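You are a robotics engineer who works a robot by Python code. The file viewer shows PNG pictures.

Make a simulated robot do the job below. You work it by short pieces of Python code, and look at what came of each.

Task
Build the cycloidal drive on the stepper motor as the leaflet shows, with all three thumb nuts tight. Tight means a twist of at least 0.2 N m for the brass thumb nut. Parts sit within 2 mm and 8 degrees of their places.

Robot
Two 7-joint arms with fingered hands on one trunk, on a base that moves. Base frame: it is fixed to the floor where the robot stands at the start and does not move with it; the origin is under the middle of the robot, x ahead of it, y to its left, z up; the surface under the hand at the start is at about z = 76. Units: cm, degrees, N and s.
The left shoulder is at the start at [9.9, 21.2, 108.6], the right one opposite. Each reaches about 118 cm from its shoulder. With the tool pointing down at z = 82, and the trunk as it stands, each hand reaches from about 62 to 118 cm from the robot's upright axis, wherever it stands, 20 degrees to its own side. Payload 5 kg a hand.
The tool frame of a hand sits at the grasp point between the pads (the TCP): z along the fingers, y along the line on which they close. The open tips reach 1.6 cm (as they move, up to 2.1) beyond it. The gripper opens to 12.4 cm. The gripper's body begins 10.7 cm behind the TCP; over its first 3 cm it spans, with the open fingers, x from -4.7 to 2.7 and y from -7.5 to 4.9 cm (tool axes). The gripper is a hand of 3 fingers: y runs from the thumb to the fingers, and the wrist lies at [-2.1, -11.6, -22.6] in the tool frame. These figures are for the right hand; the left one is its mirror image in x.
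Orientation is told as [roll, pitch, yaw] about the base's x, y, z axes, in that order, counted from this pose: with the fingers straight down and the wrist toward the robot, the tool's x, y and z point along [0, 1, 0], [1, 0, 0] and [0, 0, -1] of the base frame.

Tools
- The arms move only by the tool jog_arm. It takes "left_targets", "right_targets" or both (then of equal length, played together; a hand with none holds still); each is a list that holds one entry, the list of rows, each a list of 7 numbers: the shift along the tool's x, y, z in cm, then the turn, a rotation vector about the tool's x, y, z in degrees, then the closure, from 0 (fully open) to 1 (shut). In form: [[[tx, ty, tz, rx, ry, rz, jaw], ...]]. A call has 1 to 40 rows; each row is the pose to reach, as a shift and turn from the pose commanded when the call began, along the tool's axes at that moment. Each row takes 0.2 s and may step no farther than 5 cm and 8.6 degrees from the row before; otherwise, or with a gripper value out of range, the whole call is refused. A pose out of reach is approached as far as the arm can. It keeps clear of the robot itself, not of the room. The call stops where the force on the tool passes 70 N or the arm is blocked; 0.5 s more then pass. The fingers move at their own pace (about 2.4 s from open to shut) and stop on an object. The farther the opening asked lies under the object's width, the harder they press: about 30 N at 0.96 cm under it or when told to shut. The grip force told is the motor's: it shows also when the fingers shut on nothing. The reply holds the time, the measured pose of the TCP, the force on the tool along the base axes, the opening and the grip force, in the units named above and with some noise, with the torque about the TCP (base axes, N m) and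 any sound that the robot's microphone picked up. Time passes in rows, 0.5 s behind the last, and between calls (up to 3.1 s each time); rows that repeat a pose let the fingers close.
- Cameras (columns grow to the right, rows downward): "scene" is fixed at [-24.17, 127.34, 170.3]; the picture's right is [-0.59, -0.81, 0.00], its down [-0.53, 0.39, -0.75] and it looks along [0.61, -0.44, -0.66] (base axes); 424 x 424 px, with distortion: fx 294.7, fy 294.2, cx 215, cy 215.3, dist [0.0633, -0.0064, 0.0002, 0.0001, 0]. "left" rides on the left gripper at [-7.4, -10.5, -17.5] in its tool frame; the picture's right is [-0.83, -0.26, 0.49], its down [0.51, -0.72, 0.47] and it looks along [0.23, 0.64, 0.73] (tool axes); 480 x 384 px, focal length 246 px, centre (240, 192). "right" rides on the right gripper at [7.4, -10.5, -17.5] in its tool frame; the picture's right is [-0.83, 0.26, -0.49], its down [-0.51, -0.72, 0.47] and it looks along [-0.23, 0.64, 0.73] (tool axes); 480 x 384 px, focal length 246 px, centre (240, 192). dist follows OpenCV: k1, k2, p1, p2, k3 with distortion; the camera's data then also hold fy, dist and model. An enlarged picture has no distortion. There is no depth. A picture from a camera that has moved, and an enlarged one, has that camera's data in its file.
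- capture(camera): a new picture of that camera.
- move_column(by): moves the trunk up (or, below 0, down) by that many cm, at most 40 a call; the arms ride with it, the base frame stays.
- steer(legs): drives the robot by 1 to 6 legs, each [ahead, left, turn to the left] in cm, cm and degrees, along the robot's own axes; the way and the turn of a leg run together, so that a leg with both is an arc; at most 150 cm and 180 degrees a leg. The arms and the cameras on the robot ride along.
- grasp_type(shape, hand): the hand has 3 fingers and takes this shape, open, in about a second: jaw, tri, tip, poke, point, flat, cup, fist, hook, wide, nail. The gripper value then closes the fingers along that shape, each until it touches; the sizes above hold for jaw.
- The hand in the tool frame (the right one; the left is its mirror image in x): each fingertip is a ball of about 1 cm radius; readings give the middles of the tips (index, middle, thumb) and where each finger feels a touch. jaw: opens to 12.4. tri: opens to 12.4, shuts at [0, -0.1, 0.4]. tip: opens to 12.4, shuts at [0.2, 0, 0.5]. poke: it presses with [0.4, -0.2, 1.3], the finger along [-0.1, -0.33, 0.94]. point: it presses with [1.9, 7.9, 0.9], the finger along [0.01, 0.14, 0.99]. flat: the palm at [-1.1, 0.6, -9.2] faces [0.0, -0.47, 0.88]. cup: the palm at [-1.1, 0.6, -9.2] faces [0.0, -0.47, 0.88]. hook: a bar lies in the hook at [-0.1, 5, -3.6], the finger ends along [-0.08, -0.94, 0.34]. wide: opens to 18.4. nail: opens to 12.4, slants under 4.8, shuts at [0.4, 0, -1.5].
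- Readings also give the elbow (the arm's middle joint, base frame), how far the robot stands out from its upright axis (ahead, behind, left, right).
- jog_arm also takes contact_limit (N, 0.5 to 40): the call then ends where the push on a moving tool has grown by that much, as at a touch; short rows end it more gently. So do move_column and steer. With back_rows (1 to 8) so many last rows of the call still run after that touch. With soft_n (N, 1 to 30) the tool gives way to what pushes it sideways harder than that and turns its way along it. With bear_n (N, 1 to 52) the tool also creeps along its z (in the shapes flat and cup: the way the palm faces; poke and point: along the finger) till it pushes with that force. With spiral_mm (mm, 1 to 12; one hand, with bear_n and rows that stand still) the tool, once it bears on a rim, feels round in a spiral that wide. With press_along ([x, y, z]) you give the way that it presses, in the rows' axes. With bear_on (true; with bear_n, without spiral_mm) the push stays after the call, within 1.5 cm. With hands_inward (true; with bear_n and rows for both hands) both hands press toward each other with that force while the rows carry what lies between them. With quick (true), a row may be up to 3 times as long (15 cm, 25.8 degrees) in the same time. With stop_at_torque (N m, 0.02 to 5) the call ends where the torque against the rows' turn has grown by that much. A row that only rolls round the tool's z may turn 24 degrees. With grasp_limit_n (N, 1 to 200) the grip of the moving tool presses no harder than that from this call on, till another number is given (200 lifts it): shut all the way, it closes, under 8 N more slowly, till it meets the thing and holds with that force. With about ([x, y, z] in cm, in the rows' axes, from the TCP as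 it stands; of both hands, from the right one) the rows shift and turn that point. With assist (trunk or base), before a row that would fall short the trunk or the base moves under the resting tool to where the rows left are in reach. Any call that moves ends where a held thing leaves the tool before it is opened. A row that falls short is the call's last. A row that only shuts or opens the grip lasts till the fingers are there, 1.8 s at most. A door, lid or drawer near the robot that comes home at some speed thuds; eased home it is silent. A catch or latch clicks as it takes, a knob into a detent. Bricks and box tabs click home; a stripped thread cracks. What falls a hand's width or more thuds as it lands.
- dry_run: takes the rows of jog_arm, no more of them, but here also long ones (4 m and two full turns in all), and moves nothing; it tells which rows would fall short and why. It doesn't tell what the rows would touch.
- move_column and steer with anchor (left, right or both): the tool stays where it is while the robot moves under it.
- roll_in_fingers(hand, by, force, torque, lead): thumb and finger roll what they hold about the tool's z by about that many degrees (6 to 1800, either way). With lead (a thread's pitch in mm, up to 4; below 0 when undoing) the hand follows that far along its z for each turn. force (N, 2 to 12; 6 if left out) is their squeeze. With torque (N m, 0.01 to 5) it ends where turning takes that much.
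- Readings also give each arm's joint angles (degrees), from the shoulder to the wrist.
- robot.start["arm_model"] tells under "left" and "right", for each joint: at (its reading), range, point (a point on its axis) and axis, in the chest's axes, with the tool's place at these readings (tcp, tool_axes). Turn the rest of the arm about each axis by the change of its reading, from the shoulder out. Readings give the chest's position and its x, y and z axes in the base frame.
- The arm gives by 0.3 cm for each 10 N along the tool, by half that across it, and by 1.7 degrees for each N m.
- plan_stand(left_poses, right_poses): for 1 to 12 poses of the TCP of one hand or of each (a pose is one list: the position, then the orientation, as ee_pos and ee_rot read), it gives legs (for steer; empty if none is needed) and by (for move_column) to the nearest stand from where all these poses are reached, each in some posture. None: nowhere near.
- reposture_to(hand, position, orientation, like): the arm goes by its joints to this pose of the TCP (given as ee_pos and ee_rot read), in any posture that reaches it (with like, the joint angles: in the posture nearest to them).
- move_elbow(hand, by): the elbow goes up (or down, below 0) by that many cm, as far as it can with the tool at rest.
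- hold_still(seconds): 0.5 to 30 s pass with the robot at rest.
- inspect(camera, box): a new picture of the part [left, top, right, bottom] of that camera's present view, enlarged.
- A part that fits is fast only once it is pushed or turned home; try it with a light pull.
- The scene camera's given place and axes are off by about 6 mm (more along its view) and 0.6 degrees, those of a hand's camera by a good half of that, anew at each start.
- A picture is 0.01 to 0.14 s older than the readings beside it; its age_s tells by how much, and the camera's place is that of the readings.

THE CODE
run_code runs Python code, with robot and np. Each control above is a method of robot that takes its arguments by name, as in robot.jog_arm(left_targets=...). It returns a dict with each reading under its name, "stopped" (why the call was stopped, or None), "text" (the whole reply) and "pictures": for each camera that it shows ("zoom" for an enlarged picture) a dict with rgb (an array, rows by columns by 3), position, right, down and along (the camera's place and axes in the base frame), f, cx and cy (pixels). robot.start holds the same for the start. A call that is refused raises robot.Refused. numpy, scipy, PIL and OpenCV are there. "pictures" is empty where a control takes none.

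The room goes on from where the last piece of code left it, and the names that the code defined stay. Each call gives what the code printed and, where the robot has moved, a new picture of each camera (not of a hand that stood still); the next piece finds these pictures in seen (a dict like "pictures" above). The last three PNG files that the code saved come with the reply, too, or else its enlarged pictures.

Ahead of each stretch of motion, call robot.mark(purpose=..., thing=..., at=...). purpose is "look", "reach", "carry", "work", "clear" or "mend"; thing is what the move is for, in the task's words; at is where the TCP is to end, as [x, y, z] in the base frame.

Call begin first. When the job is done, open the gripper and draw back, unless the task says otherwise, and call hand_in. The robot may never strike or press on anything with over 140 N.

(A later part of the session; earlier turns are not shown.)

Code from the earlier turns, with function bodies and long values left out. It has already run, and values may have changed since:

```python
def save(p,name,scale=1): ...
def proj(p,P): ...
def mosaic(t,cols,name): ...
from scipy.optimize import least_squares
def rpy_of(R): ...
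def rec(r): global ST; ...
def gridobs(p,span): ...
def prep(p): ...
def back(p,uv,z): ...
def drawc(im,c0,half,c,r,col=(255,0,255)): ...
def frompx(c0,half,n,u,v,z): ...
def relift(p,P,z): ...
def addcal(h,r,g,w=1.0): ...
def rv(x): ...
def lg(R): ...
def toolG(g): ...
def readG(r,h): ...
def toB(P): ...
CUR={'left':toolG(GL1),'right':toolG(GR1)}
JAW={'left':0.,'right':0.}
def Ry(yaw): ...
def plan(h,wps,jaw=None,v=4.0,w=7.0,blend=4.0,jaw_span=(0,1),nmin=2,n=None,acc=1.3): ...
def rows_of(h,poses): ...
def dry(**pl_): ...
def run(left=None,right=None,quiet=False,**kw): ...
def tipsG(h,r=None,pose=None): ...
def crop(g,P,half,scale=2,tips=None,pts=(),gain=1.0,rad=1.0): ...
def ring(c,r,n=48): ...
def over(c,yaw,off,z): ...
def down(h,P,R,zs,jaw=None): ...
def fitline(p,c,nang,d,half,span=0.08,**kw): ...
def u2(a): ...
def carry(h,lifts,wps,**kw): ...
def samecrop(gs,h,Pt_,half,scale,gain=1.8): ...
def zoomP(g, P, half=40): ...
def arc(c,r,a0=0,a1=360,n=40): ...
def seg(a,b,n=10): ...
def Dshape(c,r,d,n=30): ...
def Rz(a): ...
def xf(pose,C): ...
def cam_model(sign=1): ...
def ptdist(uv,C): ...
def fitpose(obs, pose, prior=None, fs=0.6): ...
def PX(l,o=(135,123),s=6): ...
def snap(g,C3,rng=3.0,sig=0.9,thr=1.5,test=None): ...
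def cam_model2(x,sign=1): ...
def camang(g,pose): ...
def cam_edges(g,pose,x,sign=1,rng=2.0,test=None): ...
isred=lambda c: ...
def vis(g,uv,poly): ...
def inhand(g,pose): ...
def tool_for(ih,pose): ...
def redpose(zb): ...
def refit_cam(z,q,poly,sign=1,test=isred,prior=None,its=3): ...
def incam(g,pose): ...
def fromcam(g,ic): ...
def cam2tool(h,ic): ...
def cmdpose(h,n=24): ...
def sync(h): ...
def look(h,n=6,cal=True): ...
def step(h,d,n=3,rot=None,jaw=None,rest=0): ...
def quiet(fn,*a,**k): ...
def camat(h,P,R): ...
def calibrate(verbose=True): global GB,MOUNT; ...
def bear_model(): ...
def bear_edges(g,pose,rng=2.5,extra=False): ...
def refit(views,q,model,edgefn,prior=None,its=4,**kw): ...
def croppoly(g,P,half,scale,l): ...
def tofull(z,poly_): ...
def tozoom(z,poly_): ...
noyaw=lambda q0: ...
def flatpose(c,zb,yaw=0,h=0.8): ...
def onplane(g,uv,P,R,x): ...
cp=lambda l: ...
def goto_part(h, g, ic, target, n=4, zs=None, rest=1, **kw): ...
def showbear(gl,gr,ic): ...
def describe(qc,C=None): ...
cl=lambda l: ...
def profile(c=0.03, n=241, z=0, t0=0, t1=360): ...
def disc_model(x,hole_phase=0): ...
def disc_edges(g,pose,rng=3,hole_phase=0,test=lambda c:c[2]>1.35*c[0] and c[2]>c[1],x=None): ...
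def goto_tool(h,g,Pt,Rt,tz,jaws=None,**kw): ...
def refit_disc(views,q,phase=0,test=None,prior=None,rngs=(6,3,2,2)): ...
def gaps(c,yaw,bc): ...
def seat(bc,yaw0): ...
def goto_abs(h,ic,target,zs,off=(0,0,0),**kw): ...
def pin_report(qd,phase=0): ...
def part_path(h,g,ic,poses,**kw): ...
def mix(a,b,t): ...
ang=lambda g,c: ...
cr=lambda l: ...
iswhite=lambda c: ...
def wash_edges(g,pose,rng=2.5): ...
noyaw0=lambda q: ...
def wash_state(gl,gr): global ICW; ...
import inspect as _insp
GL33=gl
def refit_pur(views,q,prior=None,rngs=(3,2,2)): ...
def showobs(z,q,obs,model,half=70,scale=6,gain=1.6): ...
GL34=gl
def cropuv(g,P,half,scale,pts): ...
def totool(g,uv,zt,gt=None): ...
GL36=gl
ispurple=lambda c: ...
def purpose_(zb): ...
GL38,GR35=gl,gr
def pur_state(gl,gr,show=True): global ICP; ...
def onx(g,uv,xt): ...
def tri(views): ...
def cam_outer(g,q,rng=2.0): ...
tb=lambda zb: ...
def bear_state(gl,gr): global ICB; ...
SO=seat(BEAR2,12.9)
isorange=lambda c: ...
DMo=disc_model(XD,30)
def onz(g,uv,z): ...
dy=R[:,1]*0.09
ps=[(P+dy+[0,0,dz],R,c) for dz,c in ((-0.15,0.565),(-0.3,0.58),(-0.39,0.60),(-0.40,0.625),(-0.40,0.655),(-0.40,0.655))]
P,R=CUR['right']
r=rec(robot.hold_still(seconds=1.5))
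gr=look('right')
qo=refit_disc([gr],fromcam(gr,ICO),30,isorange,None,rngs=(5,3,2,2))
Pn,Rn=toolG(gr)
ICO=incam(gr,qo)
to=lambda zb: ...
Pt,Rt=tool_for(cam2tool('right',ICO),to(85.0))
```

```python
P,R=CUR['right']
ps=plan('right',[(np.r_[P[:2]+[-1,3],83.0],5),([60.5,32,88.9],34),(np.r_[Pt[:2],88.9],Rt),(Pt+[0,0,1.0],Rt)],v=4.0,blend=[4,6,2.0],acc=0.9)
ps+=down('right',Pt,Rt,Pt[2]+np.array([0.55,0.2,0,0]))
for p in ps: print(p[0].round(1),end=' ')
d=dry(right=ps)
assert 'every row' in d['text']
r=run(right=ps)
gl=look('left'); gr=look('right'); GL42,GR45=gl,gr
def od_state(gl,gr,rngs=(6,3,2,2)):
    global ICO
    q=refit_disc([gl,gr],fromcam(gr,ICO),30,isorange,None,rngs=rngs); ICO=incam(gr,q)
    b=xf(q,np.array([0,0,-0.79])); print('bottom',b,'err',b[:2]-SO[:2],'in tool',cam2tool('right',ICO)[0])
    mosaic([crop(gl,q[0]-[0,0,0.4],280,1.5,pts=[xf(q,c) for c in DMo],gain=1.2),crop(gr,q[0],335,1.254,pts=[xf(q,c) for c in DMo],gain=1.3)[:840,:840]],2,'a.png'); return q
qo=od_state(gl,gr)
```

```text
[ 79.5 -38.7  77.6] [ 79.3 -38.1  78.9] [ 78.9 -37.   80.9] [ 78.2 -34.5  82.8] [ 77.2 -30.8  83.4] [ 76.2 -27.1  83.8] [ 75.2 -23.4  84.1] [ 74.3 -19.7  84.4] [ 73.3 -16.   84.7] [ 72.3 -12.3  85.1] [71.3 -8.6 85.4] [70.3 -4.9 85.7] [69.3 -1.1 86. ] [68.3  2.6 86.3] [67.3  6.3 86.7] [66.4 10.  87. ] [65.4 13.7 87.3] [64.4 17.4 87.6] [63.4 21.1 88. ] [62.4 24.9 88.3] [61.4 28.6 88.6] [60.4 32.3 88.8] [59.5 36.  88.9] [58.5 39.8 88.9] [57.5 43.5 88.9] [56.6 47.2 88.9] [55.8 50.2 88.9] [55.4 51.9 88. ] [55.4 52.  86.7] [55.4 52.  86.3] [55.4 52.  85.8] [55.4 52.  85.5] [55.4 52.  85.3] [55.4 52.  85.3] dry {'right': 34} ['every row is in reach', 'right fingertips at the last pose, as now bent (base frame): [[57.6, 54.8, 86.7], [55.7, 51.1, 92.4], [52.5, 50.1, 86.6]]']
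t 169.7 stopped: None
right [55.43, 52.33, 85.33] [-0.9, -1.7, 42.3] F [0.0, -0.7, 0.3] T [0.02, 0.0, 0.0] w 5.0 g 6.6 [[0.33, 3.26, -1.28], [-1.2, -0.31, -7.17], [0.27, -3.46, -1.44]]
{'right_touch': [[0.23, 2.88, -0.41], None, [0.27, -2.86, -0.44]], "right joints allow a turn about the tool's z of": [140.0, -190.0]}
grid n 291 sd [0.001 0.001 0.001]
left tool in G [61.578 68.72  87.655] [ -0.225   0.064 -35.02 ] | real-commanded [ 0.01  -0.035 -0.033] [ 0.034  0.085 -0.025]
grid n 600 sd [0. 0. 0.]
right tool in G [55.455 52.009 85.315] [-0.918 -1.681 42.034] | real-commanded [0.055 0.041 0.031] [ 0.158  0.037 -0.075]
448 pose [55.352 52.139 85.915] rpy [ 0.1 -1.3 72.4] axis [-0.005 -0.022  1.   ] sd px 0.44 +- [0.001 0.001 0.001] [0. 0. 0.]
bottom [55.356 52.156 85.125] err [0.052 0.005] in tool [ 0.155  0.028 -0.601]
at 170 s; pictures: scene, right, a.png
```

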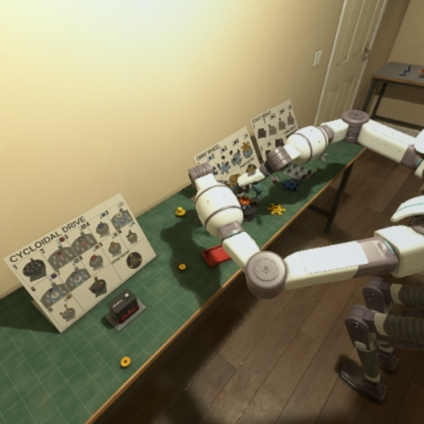

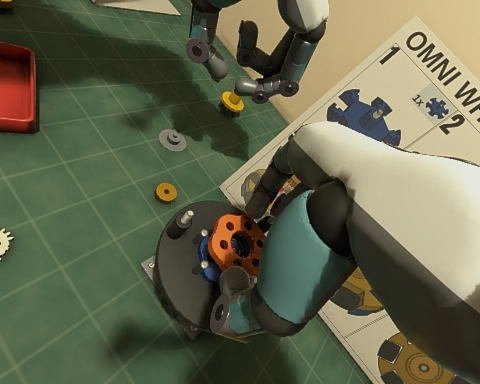

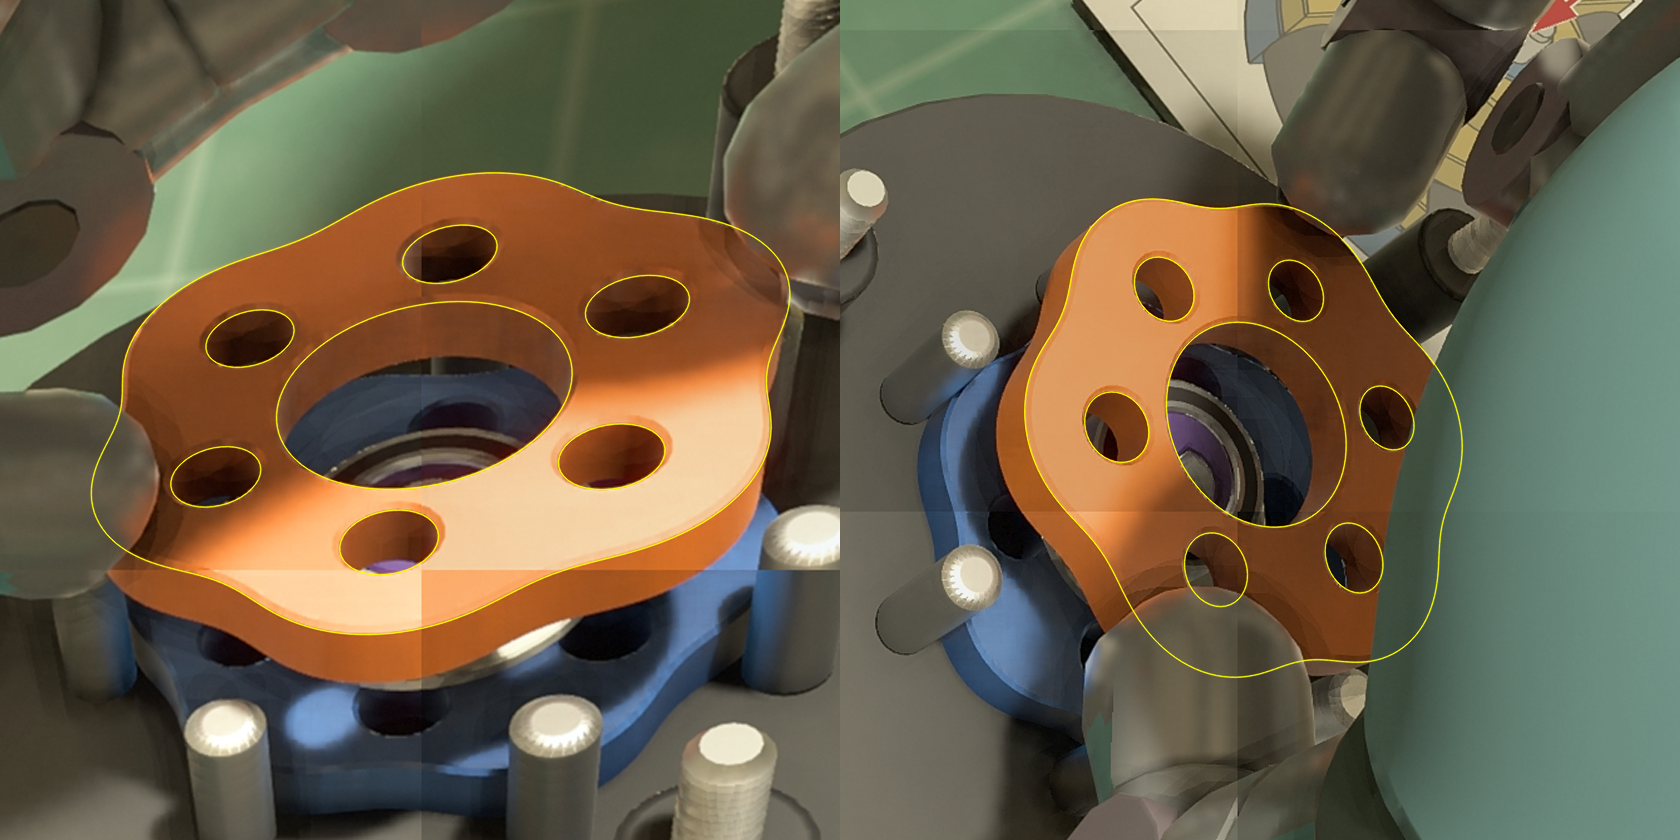

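```python
t0=to(84.52); t0=(t0[0]+[0.025,0,0],t0[1])
r=goto_part('right',gr,ICO,t0,n=3,rest=1,contact_limit=3)
gl=look('left'); gr=look('right'); qo=od_state(gl,gr,(4,2,2)); pin_report(qo)
```

```text
shift [-0.026 -0.001 -0.602] turn [-1.238  0.287  0.148]
t 170.7 stopped: None
right [55.35, 52.18, 84.74] [-1.6, -0.8, 42.2] F [-0.9, -0.5, 0.0] T [0.01, 0.03, 0.01] w 5.0 g 6.1 [[0.33, 3.26, -1.28], [-1.2, -0.31, -7.17], [0.27, -3.46, -1.44]]
{'right_touch': [[0.15, 2.93, -0.41], None, [0.19, -2.77, -0.39]], "right joints allow a turn about the tool's z of": [140.0, -190.0]}
grid n 276 sd [0.001 0.001 0.001]
left tool in G [61.572 68.706 87.664] [ -0.22    0.055 -35.024] | real-commanded [ 0.013 -0.039  0.009] [ 0.045 -0.015  0.009]
grid n 589 sd [0. 0. 0.]
right tool in G [55.391 51.938 84.737] [-1.608 -0.827 42.047] | real-commanded [ 0.019 -0.026  0.058] [ 0.248 -0.087 -0.219]
443 pose [55.286 52.084 85.329] rpy [-0.1 -0.2 72.4] axis [-0.003 -0.003  1.   ] sd px 0.21 +- [0.    0.    0.001] [0. 0. 0.]
bottom [55.289 52.087 84.539] err [-0.015 -0.064] in tool [ 0.161  0.029 -0.597]
pin 26 gap at lower edge 0.048 z 84.59 | upper edge 0.050 z 85.30
pin 77 gap at lower edge 0.095 z 84.59 | upper edge 0.098 z 85.30
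pin 129 gap at lower edge 0.066 z 84.58 | upper edge 0.065 z 85.29
pin 180 gap at lower edge -0.002 z 84.57 | upper edge -0.005 z 85.28
pin 231 gap at lower edge -0.036 z 84.57 | upper edge -0.039 z 85.28
pin 283 gap at lower edge -0.034 z 84.57 | upper edge -0.036 z 85.28
pin 334 gap at lower edge -0.003 z 84.58 | upper edge -0.002 z 85.29
at 171 s; pictures: scene, right, a.png
```

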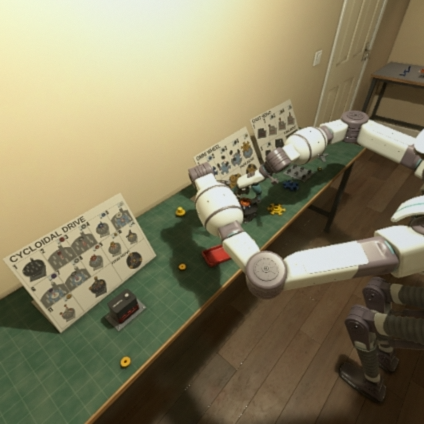

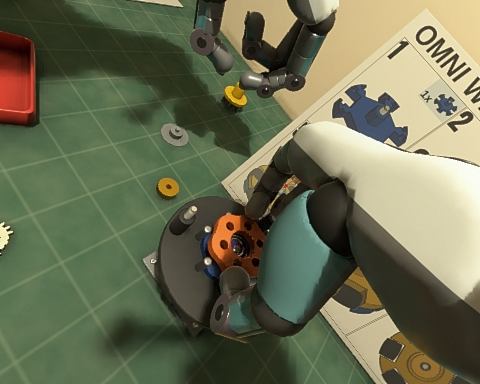

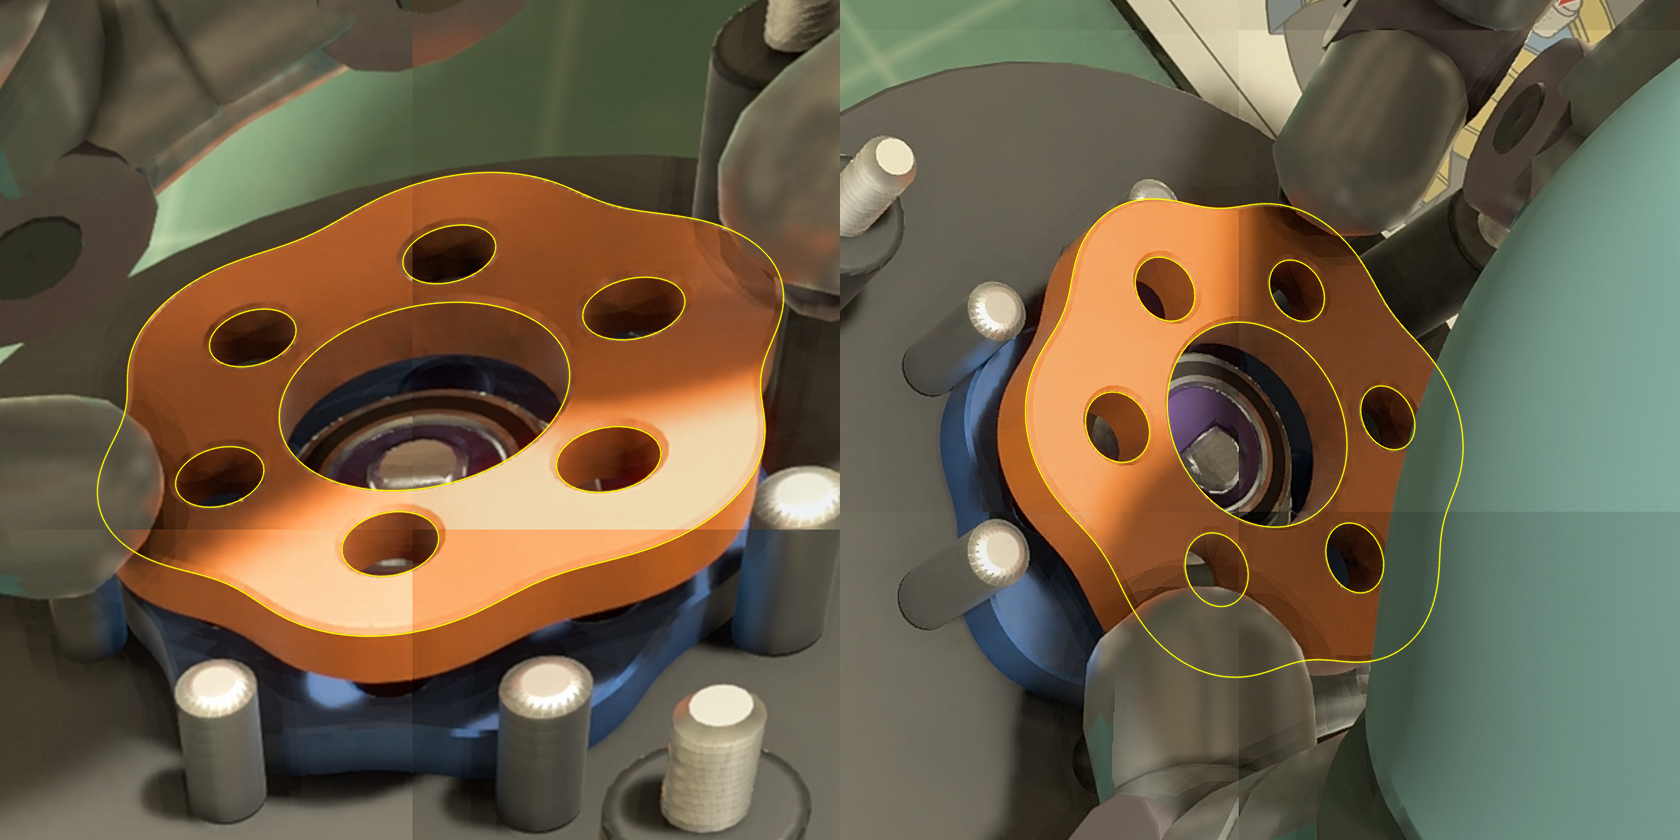

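```python
t0=to(84.5); t0=(t0[0]+[0,-0.008,0],mix(qo,t0,0.5)[1])
r=part_path('right',gr,ICO,[(t0[0]+[0,0,dz],t0[1]) for dz in (0.02,-0.02,-0.09,-0.16,-0.16)],contact_limit=2)
gl=look('left'); gr=look('right'); qo=od_state(gl,gr,(6,3,2,2)); pin_report(qo)
```

```text
t 172.2 stopped: None
right [55.52, 52.19, 84.5] [-1.7, -0.4, 42.8] F [-1.2, 0.5, 0.0] T [0.0, 0.0, 0.03] w 4.99 g 5.7 [[0.31, 3.37, -1.44], [-1.2, -0.31, -7.17], [0.27, -3.46, -1.44]]
{'right_touch': [[0.22, 2.86, -0.39], None, [0.15, -2.85, -0.45]], "right joints allow a turn about the tool's z of": [140.0, -190.0]}
grid n 278 sd [0.001 0.001 0.001]
left tool in G [61.552 68.731 87.663] [ -0.223   0.053 -35.015] | real-commanded [-0.016 -0.017 -0.015] [ 0.014 -0.004  0.002]
grid n 573 sd [0. 0. 0.]
right tool in G [55.493 51.963 84.438] [-1.71  -0.335 42.583] | real-commanded [ 0.136 -0.034 -0.021] [0.007 0.107 0.21 ]
437 pose [55.371 52.122 85.027] rpy [ 1.3 -0.4 73.1] axis [ 0.02  -0.014  1.   ] sd px 0.22 +- [0.    0.    0.001] [0. 0. 0.]
bottom [55.355 52.133 84.238] err [ 0.052 -0.018] in tool [ 0.182  0.022 -0.595]
pin 26 gap at lower edge -0.013 z 84.25 | upper edge -0.026 z 84.96
pin 77 gap at lower edge 0.033 z 84.30 | upper edge 0.035 z 85.01
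pin 129 gap at lower edge 0.082 z 84.34 | upper edge 0.099 z 85.05
pin 180 gap at lower edge 0.066 z 84.33 | upper edge 0.076 z 85.04
pin 231 gap at lower edge 0.029 z 84.28 | upper edge 0.027 z 84.99
pin 283 gap at lower edge -0.004 z 84.23 | upper edge -0.016 z 84.94
pin 334 gap at lower edge -0.022 z 84.21 | upper edge -0.038 z 84.92
at 172 s; pictures: scene, right, a.png
```

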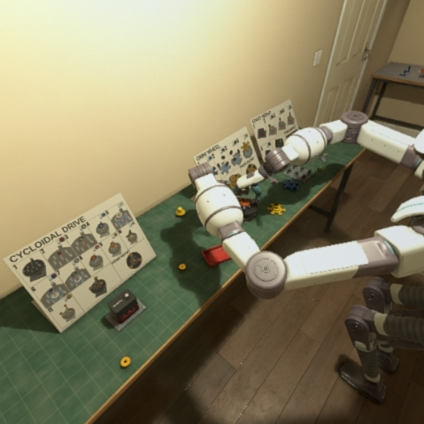

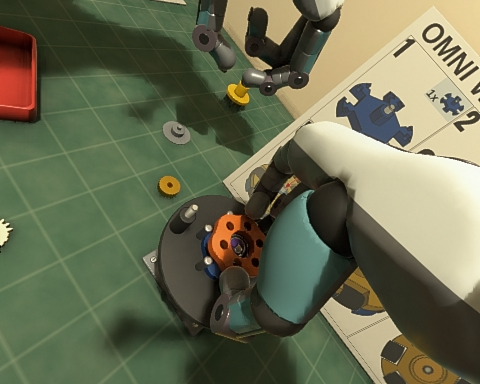

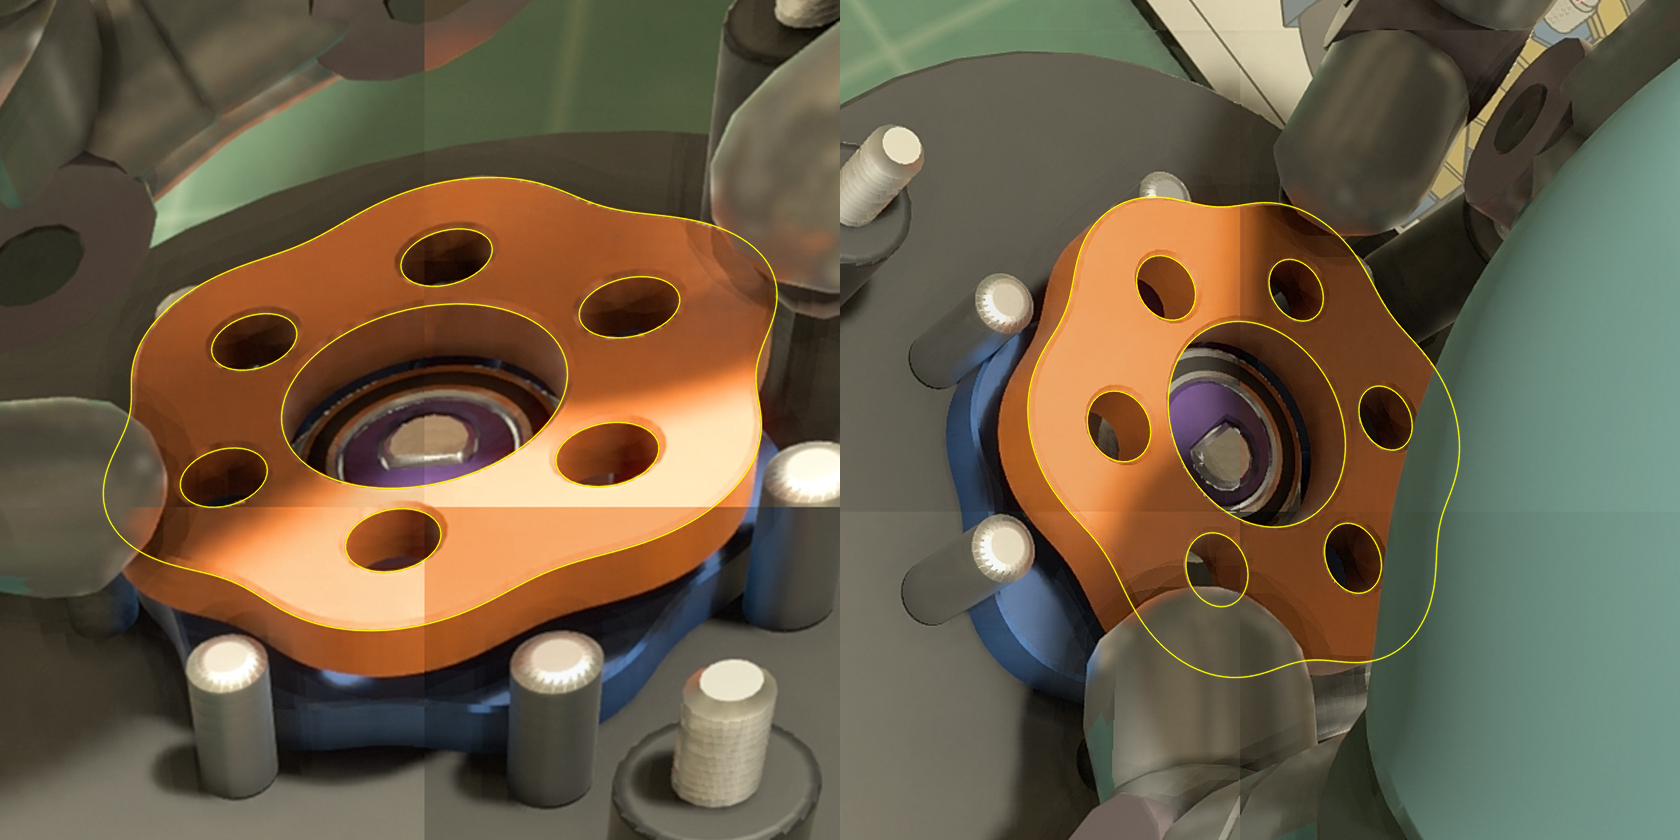

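```python
P,R=CUR['right']; sh=np.array([-0.05,0.02,0])
R2=rv(np.radians([0,0,-0.3]))@R
ps=[(P+sh+[0,0,dz],R2,JAW['right']) for dz in (-0.03,-0.1,-0.2,-0.32,-0.45,-0.56,-0.62,-0.62)]
r=run(right=ps,contact_limit=3)
gl=look('left'); gr=look('right'); qo=od_state(gl,gr,(8,5,3,2,2)); pin_report(qo)
```

```text
t 174.1 stopped: stopped in row 7 (right hand): the force on the tool changed by as much as was asked; the commanded pose now lies on the row's line, as far along as the tool got
right [55.3, 52.29, 84.06] [-1.7, -0.4, 42.2] F [-0.3, -0.1, -0.8] T [-0.01, 0.0, -0.02] w 4.99 g 5.8 [[0.28, 3.45, -1.36], [-1.2, -0.31, -7.17], [0.27, -3.46, -1.44]]
{'right_touch': [[0.19, 2.96, -0.36], None, [0.13, -2.79, -0.47]], "right joints allow a turn about the tool's z of": [140.0, -190.0], 'stopped in row 7 (right hand)': "the force on the tool changed by as much as was asked; the commanded pose now lies on the row's line, as far along as the tool got"}
grid n 276 sd [0.001 0.001 0.001]
left tool in G [61.562 68.723 87.658] [ -0.225   0.055 -35.019] | real-commanded [-0.008 -0.006  0.024] [-0.003  0.004  0.013]
grid n 579 sd [0. 0. 0.]
right tool in G [55.361 51.985 84.089] [-1.707 -0.322 42.059] | real-commanded [ 0.071 -0.059  0.025] [-0.02   0.107  0.019]
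436 pose [55.281 52.163 84.688] rpy [ 1.   0.1 72.7] axis [ 0.017 -0.003  1.   ] sd px 0.23 +- [0.    0.    0.001] [0. 0. 0.]
bottom [55.268 52.165 83.898] err [-0.035  0.015] in tool [ 0.167  0.064 -0.604]
pin 26 gap at lower edge 0.064 z 83.90 | upper edge 0.052 z 84.61
pin 77 gap at lower edge 0.036 z 83.94 | upper edge 0.033 z 84.65
pin 129 gap at lower edge -0.003 z 83.97 | upper edge 0.007 z 84.68
pin 180 gap at lower edge 0.000 z 83.98 | upper edge 0.011 z 84.69
pin 231 gap at lower edge 0.023 z 83.96 | upper edge 0.026 z 84.67
pin 283 gap at lower edge 0.047 z 83.92 | upper edge 0.042 z 84.63
pin 334 gap at lower edge 0.063 z 83.89 | upper edge 0.053 z 84.60
at 174 s; pictures: scene, right, a.png
```

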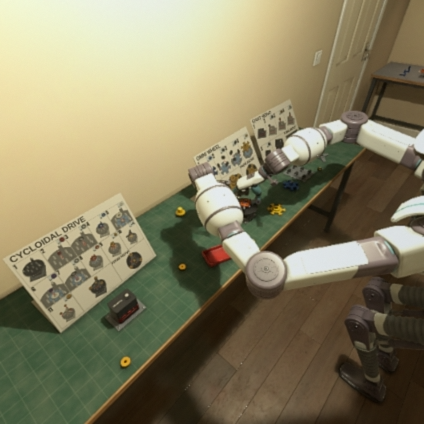

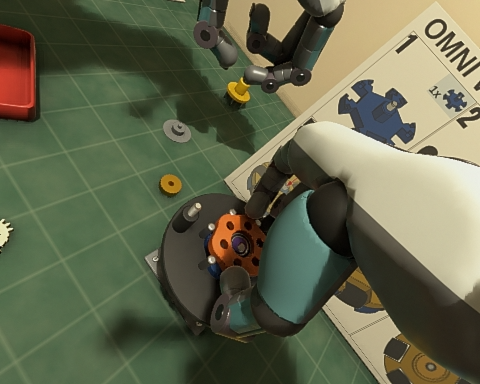

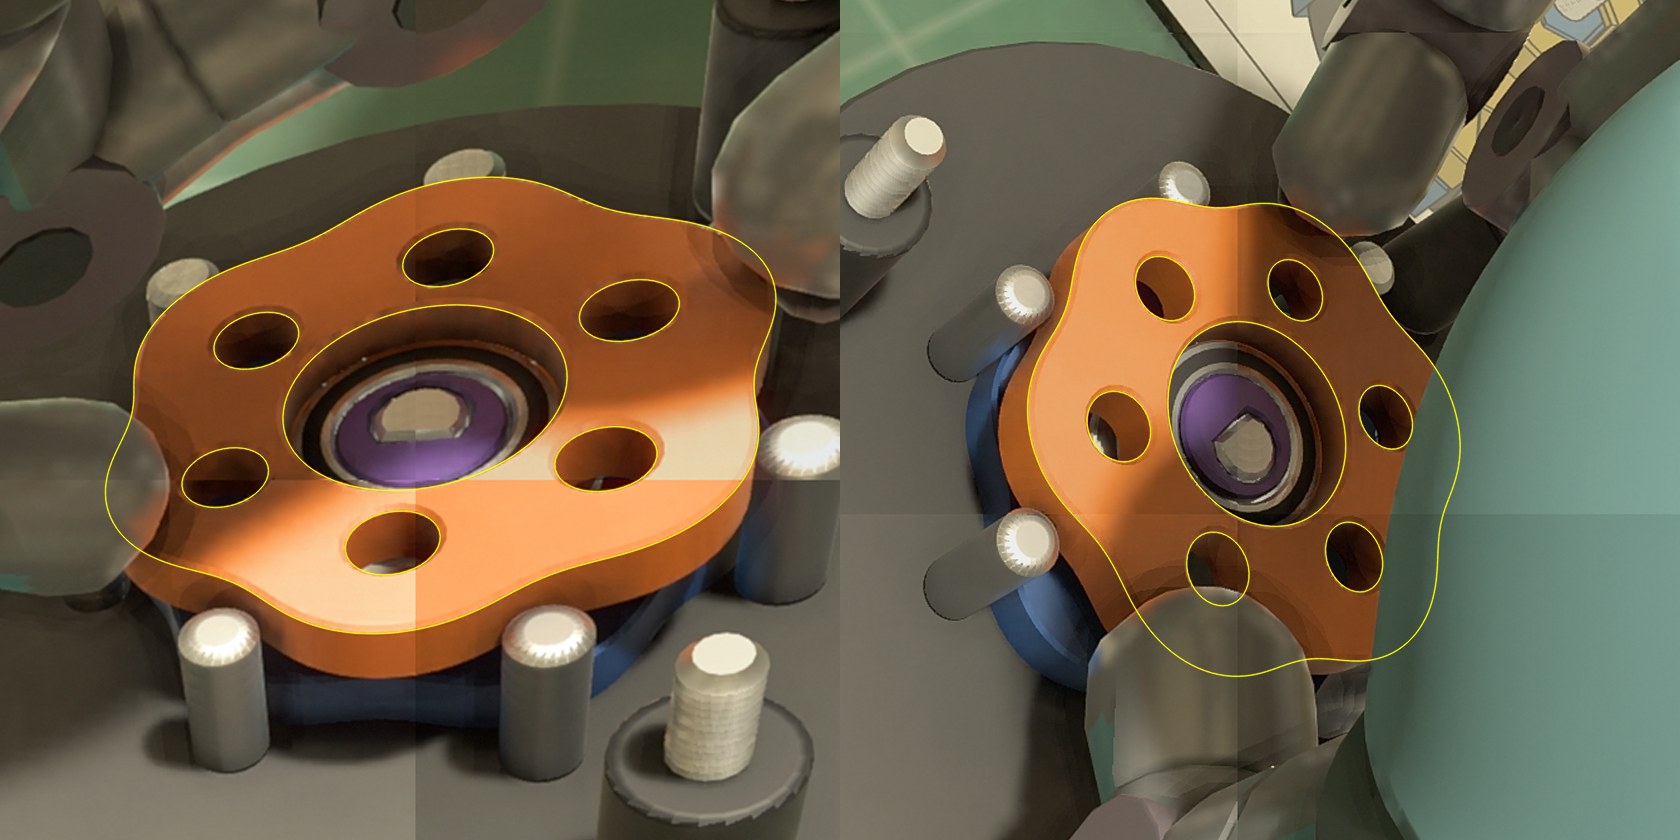

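```python
P,R=CUR['right']
robot.mark(purpose='clear',thing='orange disc',at=list(toB(P+[0,0,4])))
r=run(right=[(P,R,0.565),(P+[0,0,0.12],R,0.565)]+down('right',P,R,P[2]+np.array([0.4,1.0,2.1,3.4,4.1]),jaw=0.565))
gl=look('left'); gr=look('right'); GL43,GR46=gl,gr
qo=refit_disc([gl,gr],to(83.4),30,isorange,None,rngs=(8,5,3,2,2))
mosaic([crop(gl,qo[0]-[0,0,0.4],280,1.5,pts=[xf(qo,c) for c in DMo],gain=1.0),crop(gr,qo[0],280,1.5,pts=[xf(qo,c) for c in DMo],gain=1.1)],2,'a.png')
```

```text
t 176.6 stopped: None
right [55.43, 52.32, 88.22] [-1.8, -0.4, 42.1] F [0.1, 0.3, -0.6] T [-0.03, -0.01, 0.0] w 5.35 g 0.1 [[0.2, 3.69, -0.93], [-1.3, -0.45, -5.69], [0.24, -3.74, -1.03]]
{"right joints allow a turn about the tool's z of": [140.0, -190.0]}
grid n 330 sd [0.001 0.001 0.001]
left tool in G [61.529 68.728 87.664] [ -0.223   0.046 -35.01 ] | real-commanded [-0.038 -0.002  0.024] [ 0.02  -0.046  0.033]
grid n 605 sd [0.001 0.    0.001]
right tool in G [55.368 51.984 88.287] [-1.739 -0.326 42.051] | real-commanded [ 0.034 -0.052  0.012] [-0.025  0.072 -0.04 ]
485 pose [55.282 52.136 84.186] rpy [-0.  -0.  72.8] axis [-0. -0.  1.] sd px 0.24 +- [0.    0.    0.001] [0. 0. 0.]
at 177 s; pictures: scene, right, a.png
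```

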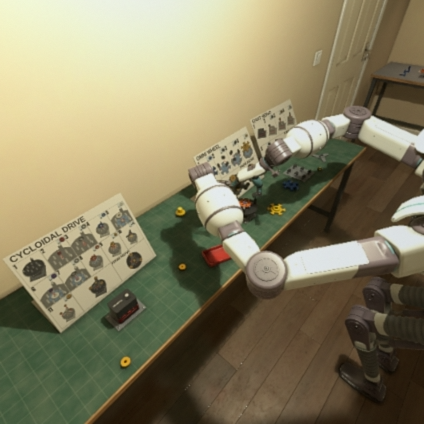

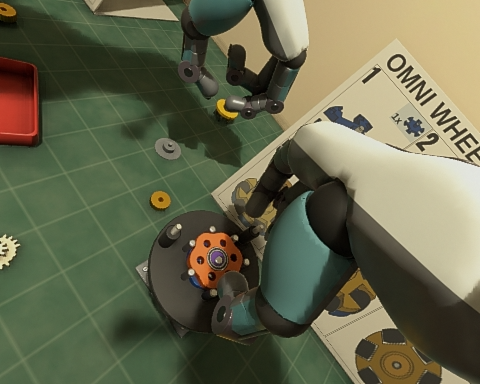

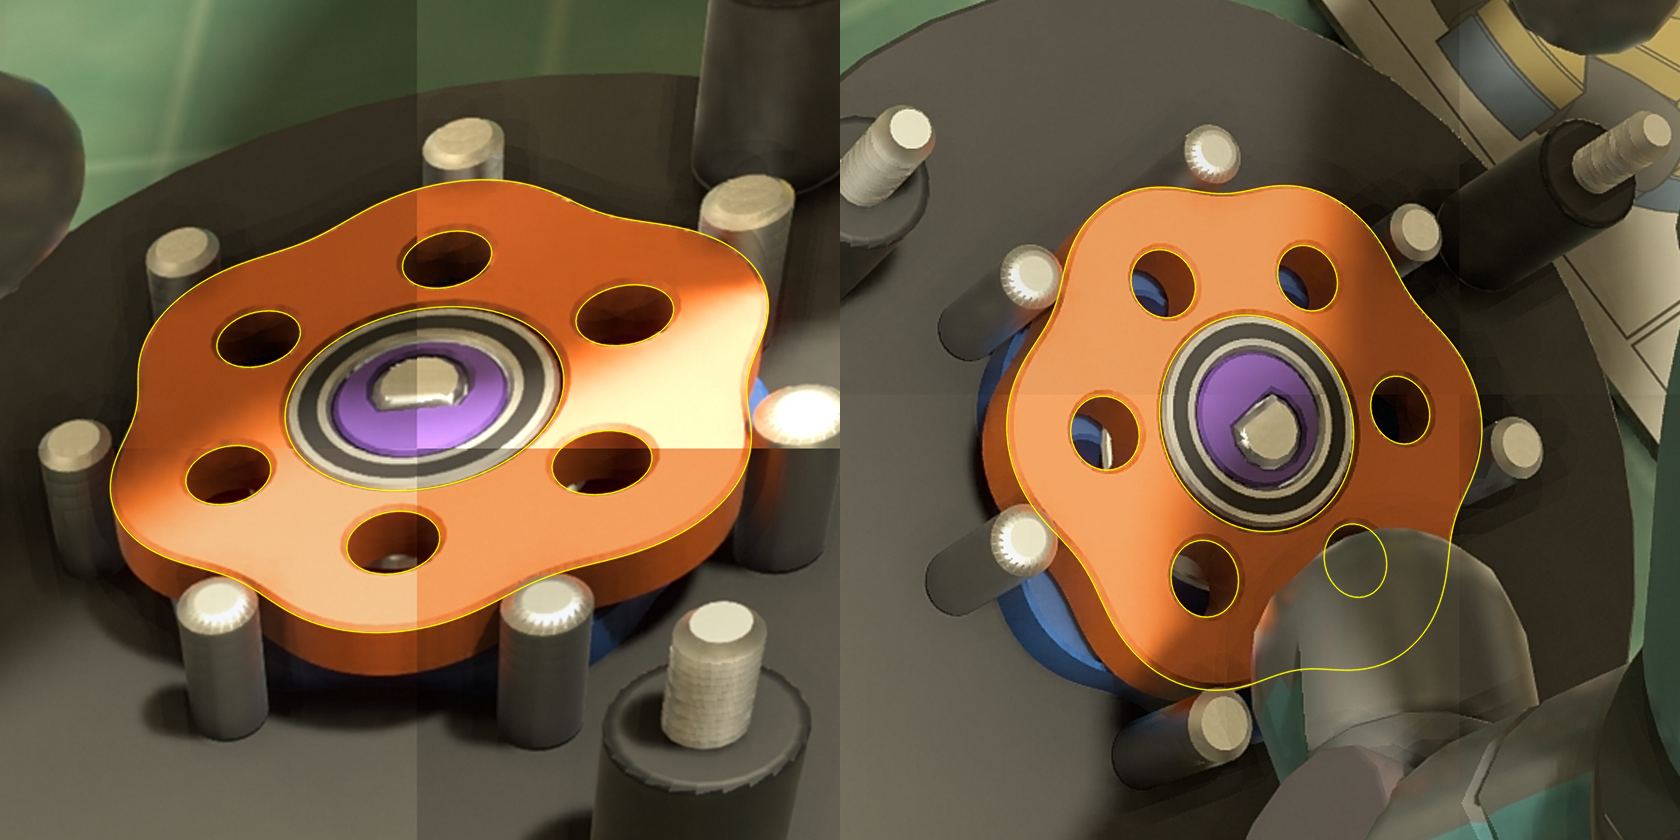

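```python
QO=qo
HB=np.array([73.5,77.0,78.0])
mosaic([crop(g,HB,280,1.5,gain=1.5) for g in (GL33,GL34,GL36,GR35)],2,'a.png')
print([g['position'].round(1) for g in (GL33,GL34,GL36,GR35)])
```

```text
[array([61.4, 73.1, 95.1]), array([61.4, 73.2, 92.8]), array([64.9, 73.1, 92.7]), array([ 46.7,  27.8, 106.4])]
at 177 s; pictures: a.png
```

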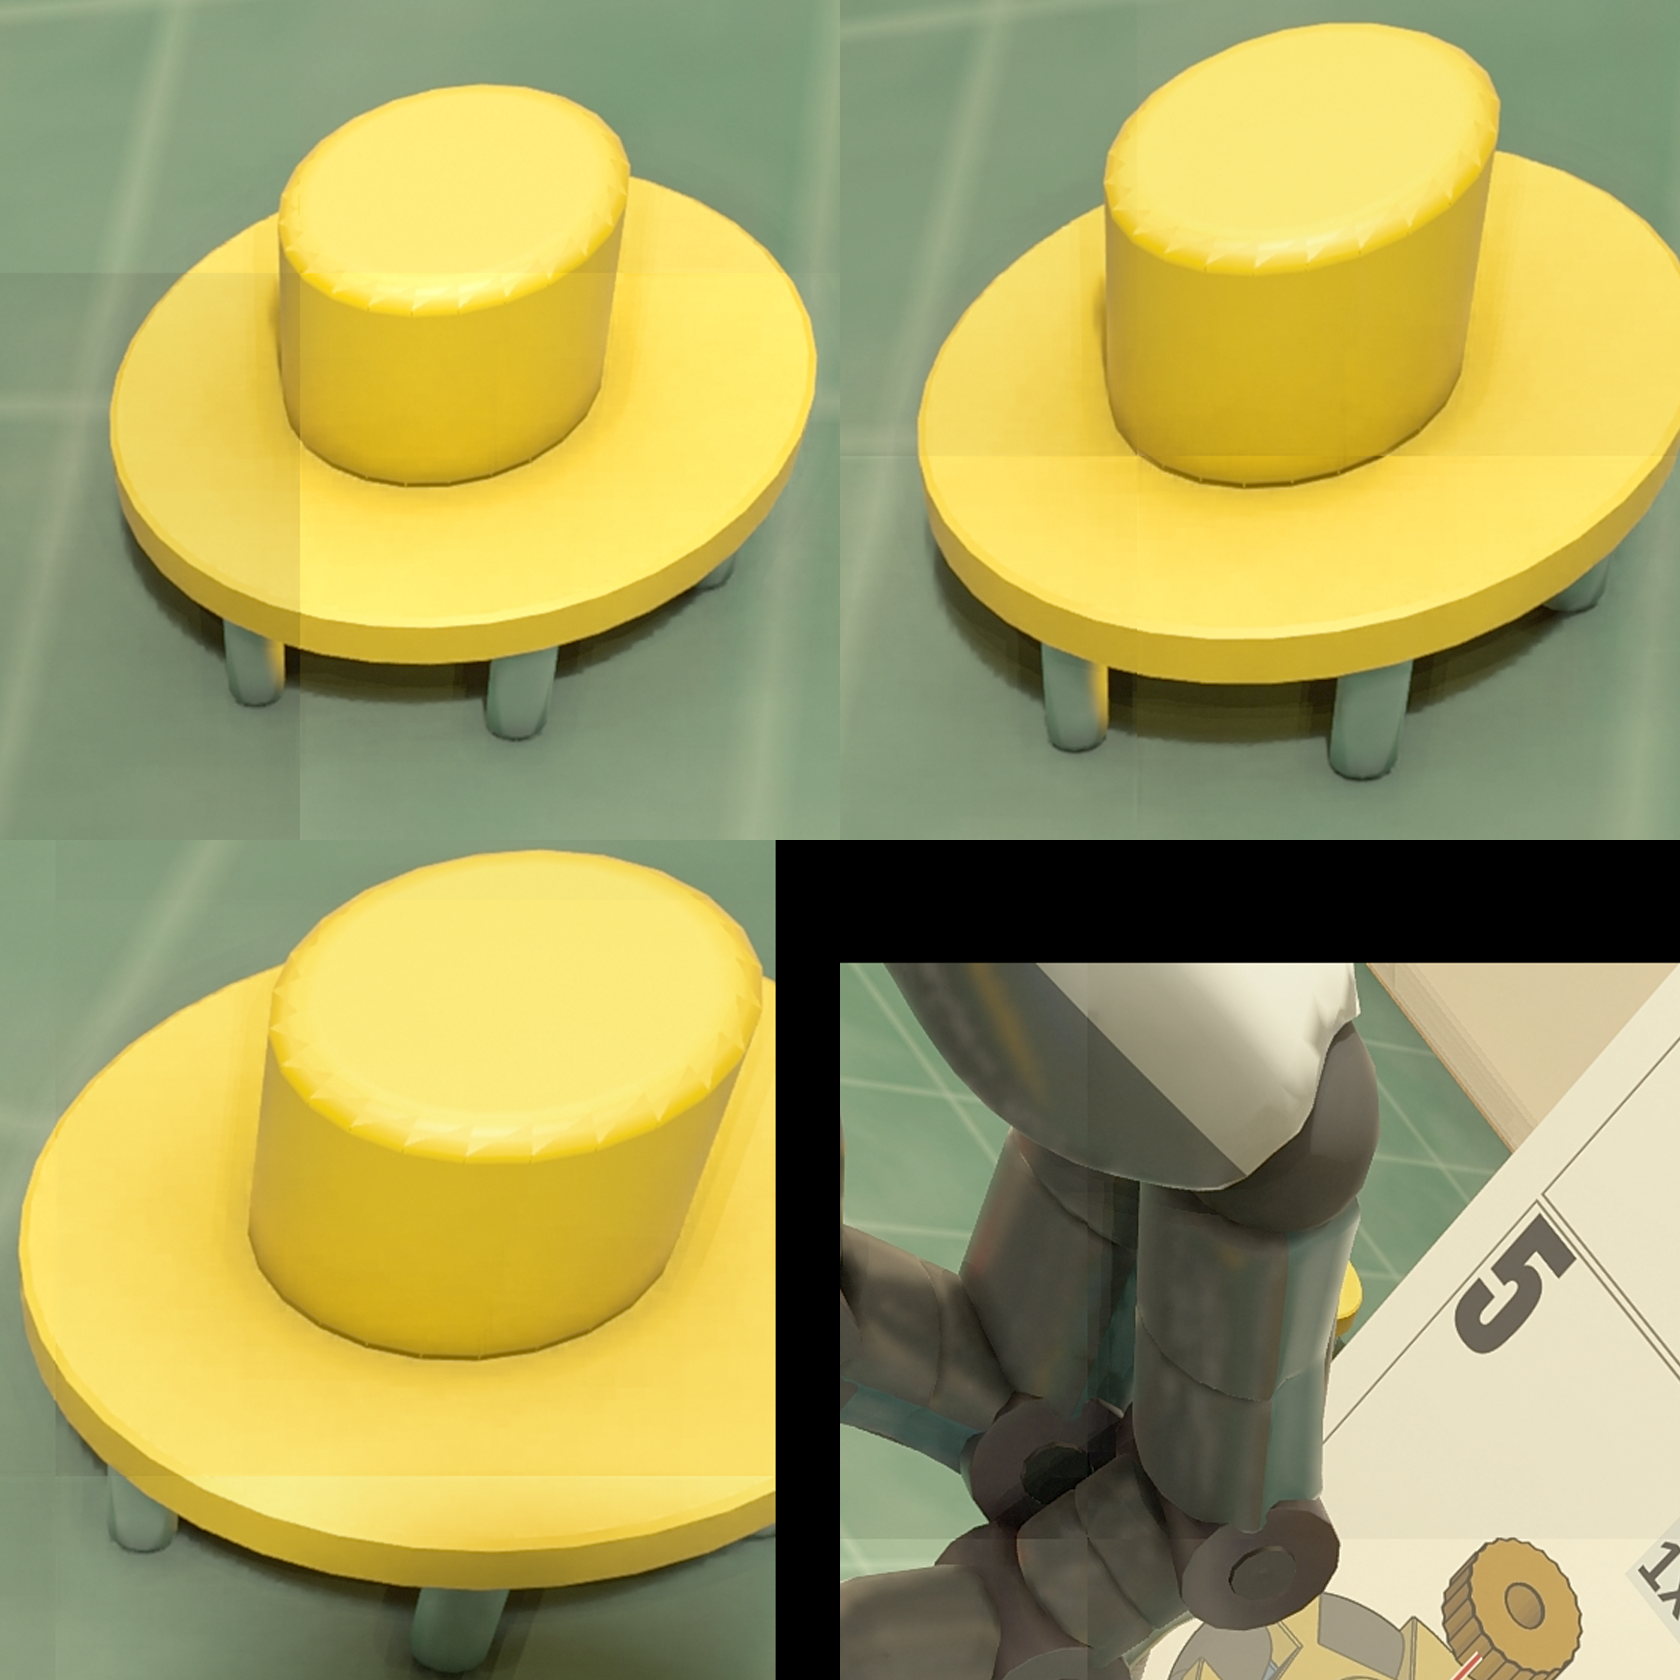

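```python
def hub_curves(x,g=None,q=None):
    # part frame: origin at the pin tips' plane, z up
    Rf,zt,zb,Rb,zB,rp=x; a=camang(g,q)
    L=[('ftop',arc([0,0,zt],Rf,a+75,a+135,20)),('ftop',arc([0,0,zt],Rf,a-135,a-75,20)),('ftop',arc([0,0,zt],Rf,a-65,a+65,40)),('fbot',arc([0,0,zb],Rf,a-70,a+70,40)),
       ('bbase',arc([0,0,zt+0.04],Rb,a-70,a+70,25)),('btop',arc([0,0,zB],Rb,a-65,a+65,25))]
    cp=q[1].T@(g['position']-q[0])
    for s in (-1,1):
        D=np.hypot(*cp[:2]); t=a+s*np.degrees(np.arccos(Rb/D)); L.append(('bside',seg(Rb*u2(t)+[0,0,zt+0.9],Rb*u2(t)+[0,0,zB-0.1],10)))
    for k in range(6):
        c=1.8*u2(60*k); v=cp-c; ak=np.degrees(np.arctan2(v[1],v[0]))
        for s in (-1,1):
            S=seg(c+rp*u2(ak+90*s)+[0,0,0.25],c+rp*u2(ak+90*s)+[0,0,zb],16)
            # visible where the ray to the camera passes outside the flange's lower rim
            t=(zb-S[:,2])/(cp[2]-S[:,2]); X=S+(cp-S)*t[:,None]; m=np.hypot(X[:,0],X[:,1])>Rf+0.06
            if m.sum()>2: L.append(('pin%d%+d'%(k,s),S[m]))
    return L
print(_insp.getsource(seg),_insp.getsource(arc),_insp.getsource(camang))
F=[onz(GL34,uv,76.0) for uv in cropuv(GL34,HB,280,1.5,[(1075-840,730),(1362-840,758),(1578-840,592)])]; print(np.round(F,2))
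F2=[onz(GL33,uv,76.0) for uv in cropuv(GL33,HB,280,1.5,[(255,685),(515,718)])]; print(np.round(F2,2))
F=np.array(F); A=np.c_[2*F[:,:2],np.ones(3)]; s=np.linalg.solve(A,(F[:,:2]**2).sum(1)); print(s[:2],np.sqrt(s[2]+s[:2]@s[:2]),np.degrees(np.arctan2(F[:,1]-s[1],F[:,0]-s[0])))
```

```text
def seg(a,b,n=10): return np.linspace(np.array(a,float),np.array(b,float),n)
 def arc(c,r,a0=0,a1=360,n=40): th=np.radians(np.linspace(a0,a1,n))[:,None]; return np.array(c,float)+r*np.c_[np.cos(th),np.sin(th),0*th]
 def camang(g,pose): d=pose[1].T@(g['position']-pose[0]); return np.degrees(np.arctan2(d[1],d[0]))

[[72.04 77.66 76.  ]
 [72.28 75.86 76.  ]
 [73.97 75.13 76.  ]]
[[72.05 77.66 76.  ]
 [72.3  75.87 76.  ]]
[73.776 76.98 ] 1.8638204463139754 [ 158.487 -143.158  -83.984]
at 177 s; pictures: none, as the robot has not moved
```

```python
def hub_obs(g,q,x,rng,masks=()):
    out=[]
    for nm,C in hub_curves(x,g,q):
        uv0=proj(g,xf(q,C)); H,W_=g['rgb'].shape[:2]; ok=(uv0[:,0]>12)&(uv0[:,1]>12)&(uv0[:,0]<W_-12)&(uv0[:,1]<H-12)
        if ok.sum()<3: continue
        uv=snap(g,xf(q,C[ok]),rng,thr=1.0)
        for e in masks:
            if len(uv): uv=uv[~vis(g,uv,np.array(e))]
        if len(uv): out.append((nm,uv))
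    return out
def hub_full(x,g,q,nm):
    Rf,zt,zb,Rb,zB,rp=x
    if nm=='ftop': return arc([0,0,zt],Rf,n=120)
    if nm=='fbot': return arc([0,0,zb],Rf,n=120)
    if nm=='bbase': return arc([0,0,zt+0.04],Rb,n=80)
    if nm=='btop': return arc([0,0,zB],Rb,n=80)
    cp=q[1].T@(g['position']-q[0])
    if nm=='bside':
        a=camang(g,q); D=np.hypot(*cp[:2]); t=np.degrees(np.arccos(Rb/D))
        return np.array([Rb*u2(a-t)+[0,0,zt-2],Rb*u2(a-t)+[0,0,zB+3],Rb*u2(a+t)+[0,0,zB+3],Rb*u2(a+t)+[0,0,zt-2]])
    k=int(nm[3]); s=int(nm[4:]); c=1.8*u2(60*k); v=cp-c; ak=np.degrees(np.arctan2(v[1],v[0]))
    return seg(c+rp*u2(ak+90*s)+[0,0,-0.5],c+rp*u2(ak+90*s)+[0,0,zb+0.5],3)
p=np.array([73.73,76.96,37.0,2.2,2.2,1.85,1.0,3.85,0.2])
for rng_ in (14,9,5,3,2):
    q=(np.r_[p[:2],76.0],Rz(p[2])); obs=[(g,nm,uv) for g in (GL33,GL34,GL36) for nm,uv in hub_obs(g,q,p[3:],rng_)]
    def f(p):
        q=(np.r_[p[:2],76.0],Rz(p[2])); return np.concatenate([ptdist(uv,proj(g,xf(q,hub_full(p[3:],g,q,nm)))) for g,nm,uv in obs])
    s=least_squares(f,p,loss='soft_l1',f_scale=rng_/5,x_scale=[.1,.1,3,.1,.1,.1,.1,.1,.1]); p=s.x; print(p.round(3),np.median(abs(s.fun)).round(2))
XH=p[3:].copy(); QH=(np.r_[p[:2],76.0],Rz(p[2]))
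mosaic([crop(g,HB,280,1.5,gain=1.2,pts=[xf(QH,C) for nm,C in hub_curves(XH,g,QH)]) for g in (GL33,GL34)],2,'a.png')
```

```text
[73.697 76.964 37.966  2.203  2.213  1.716  0.997  3.863  0.2  ] 0.46
[73.687 76.961 37.986  2.203  2.227  1.72   0.995  3.878  0.199] 0.28
[73.678 76.958 37.997  2.201  2.239  1.731  0.994  3.893  0.199] 0.25
[73.673 76.956 38.002  2.2    2.244  1.737  0.994  3.905  0.2  ] 0.22
[73.673 76.956 38.007  2.2    2.244  1.738  0.994  3.908  0.2  ] 0.22
at 177 s; pictures: a.png
```

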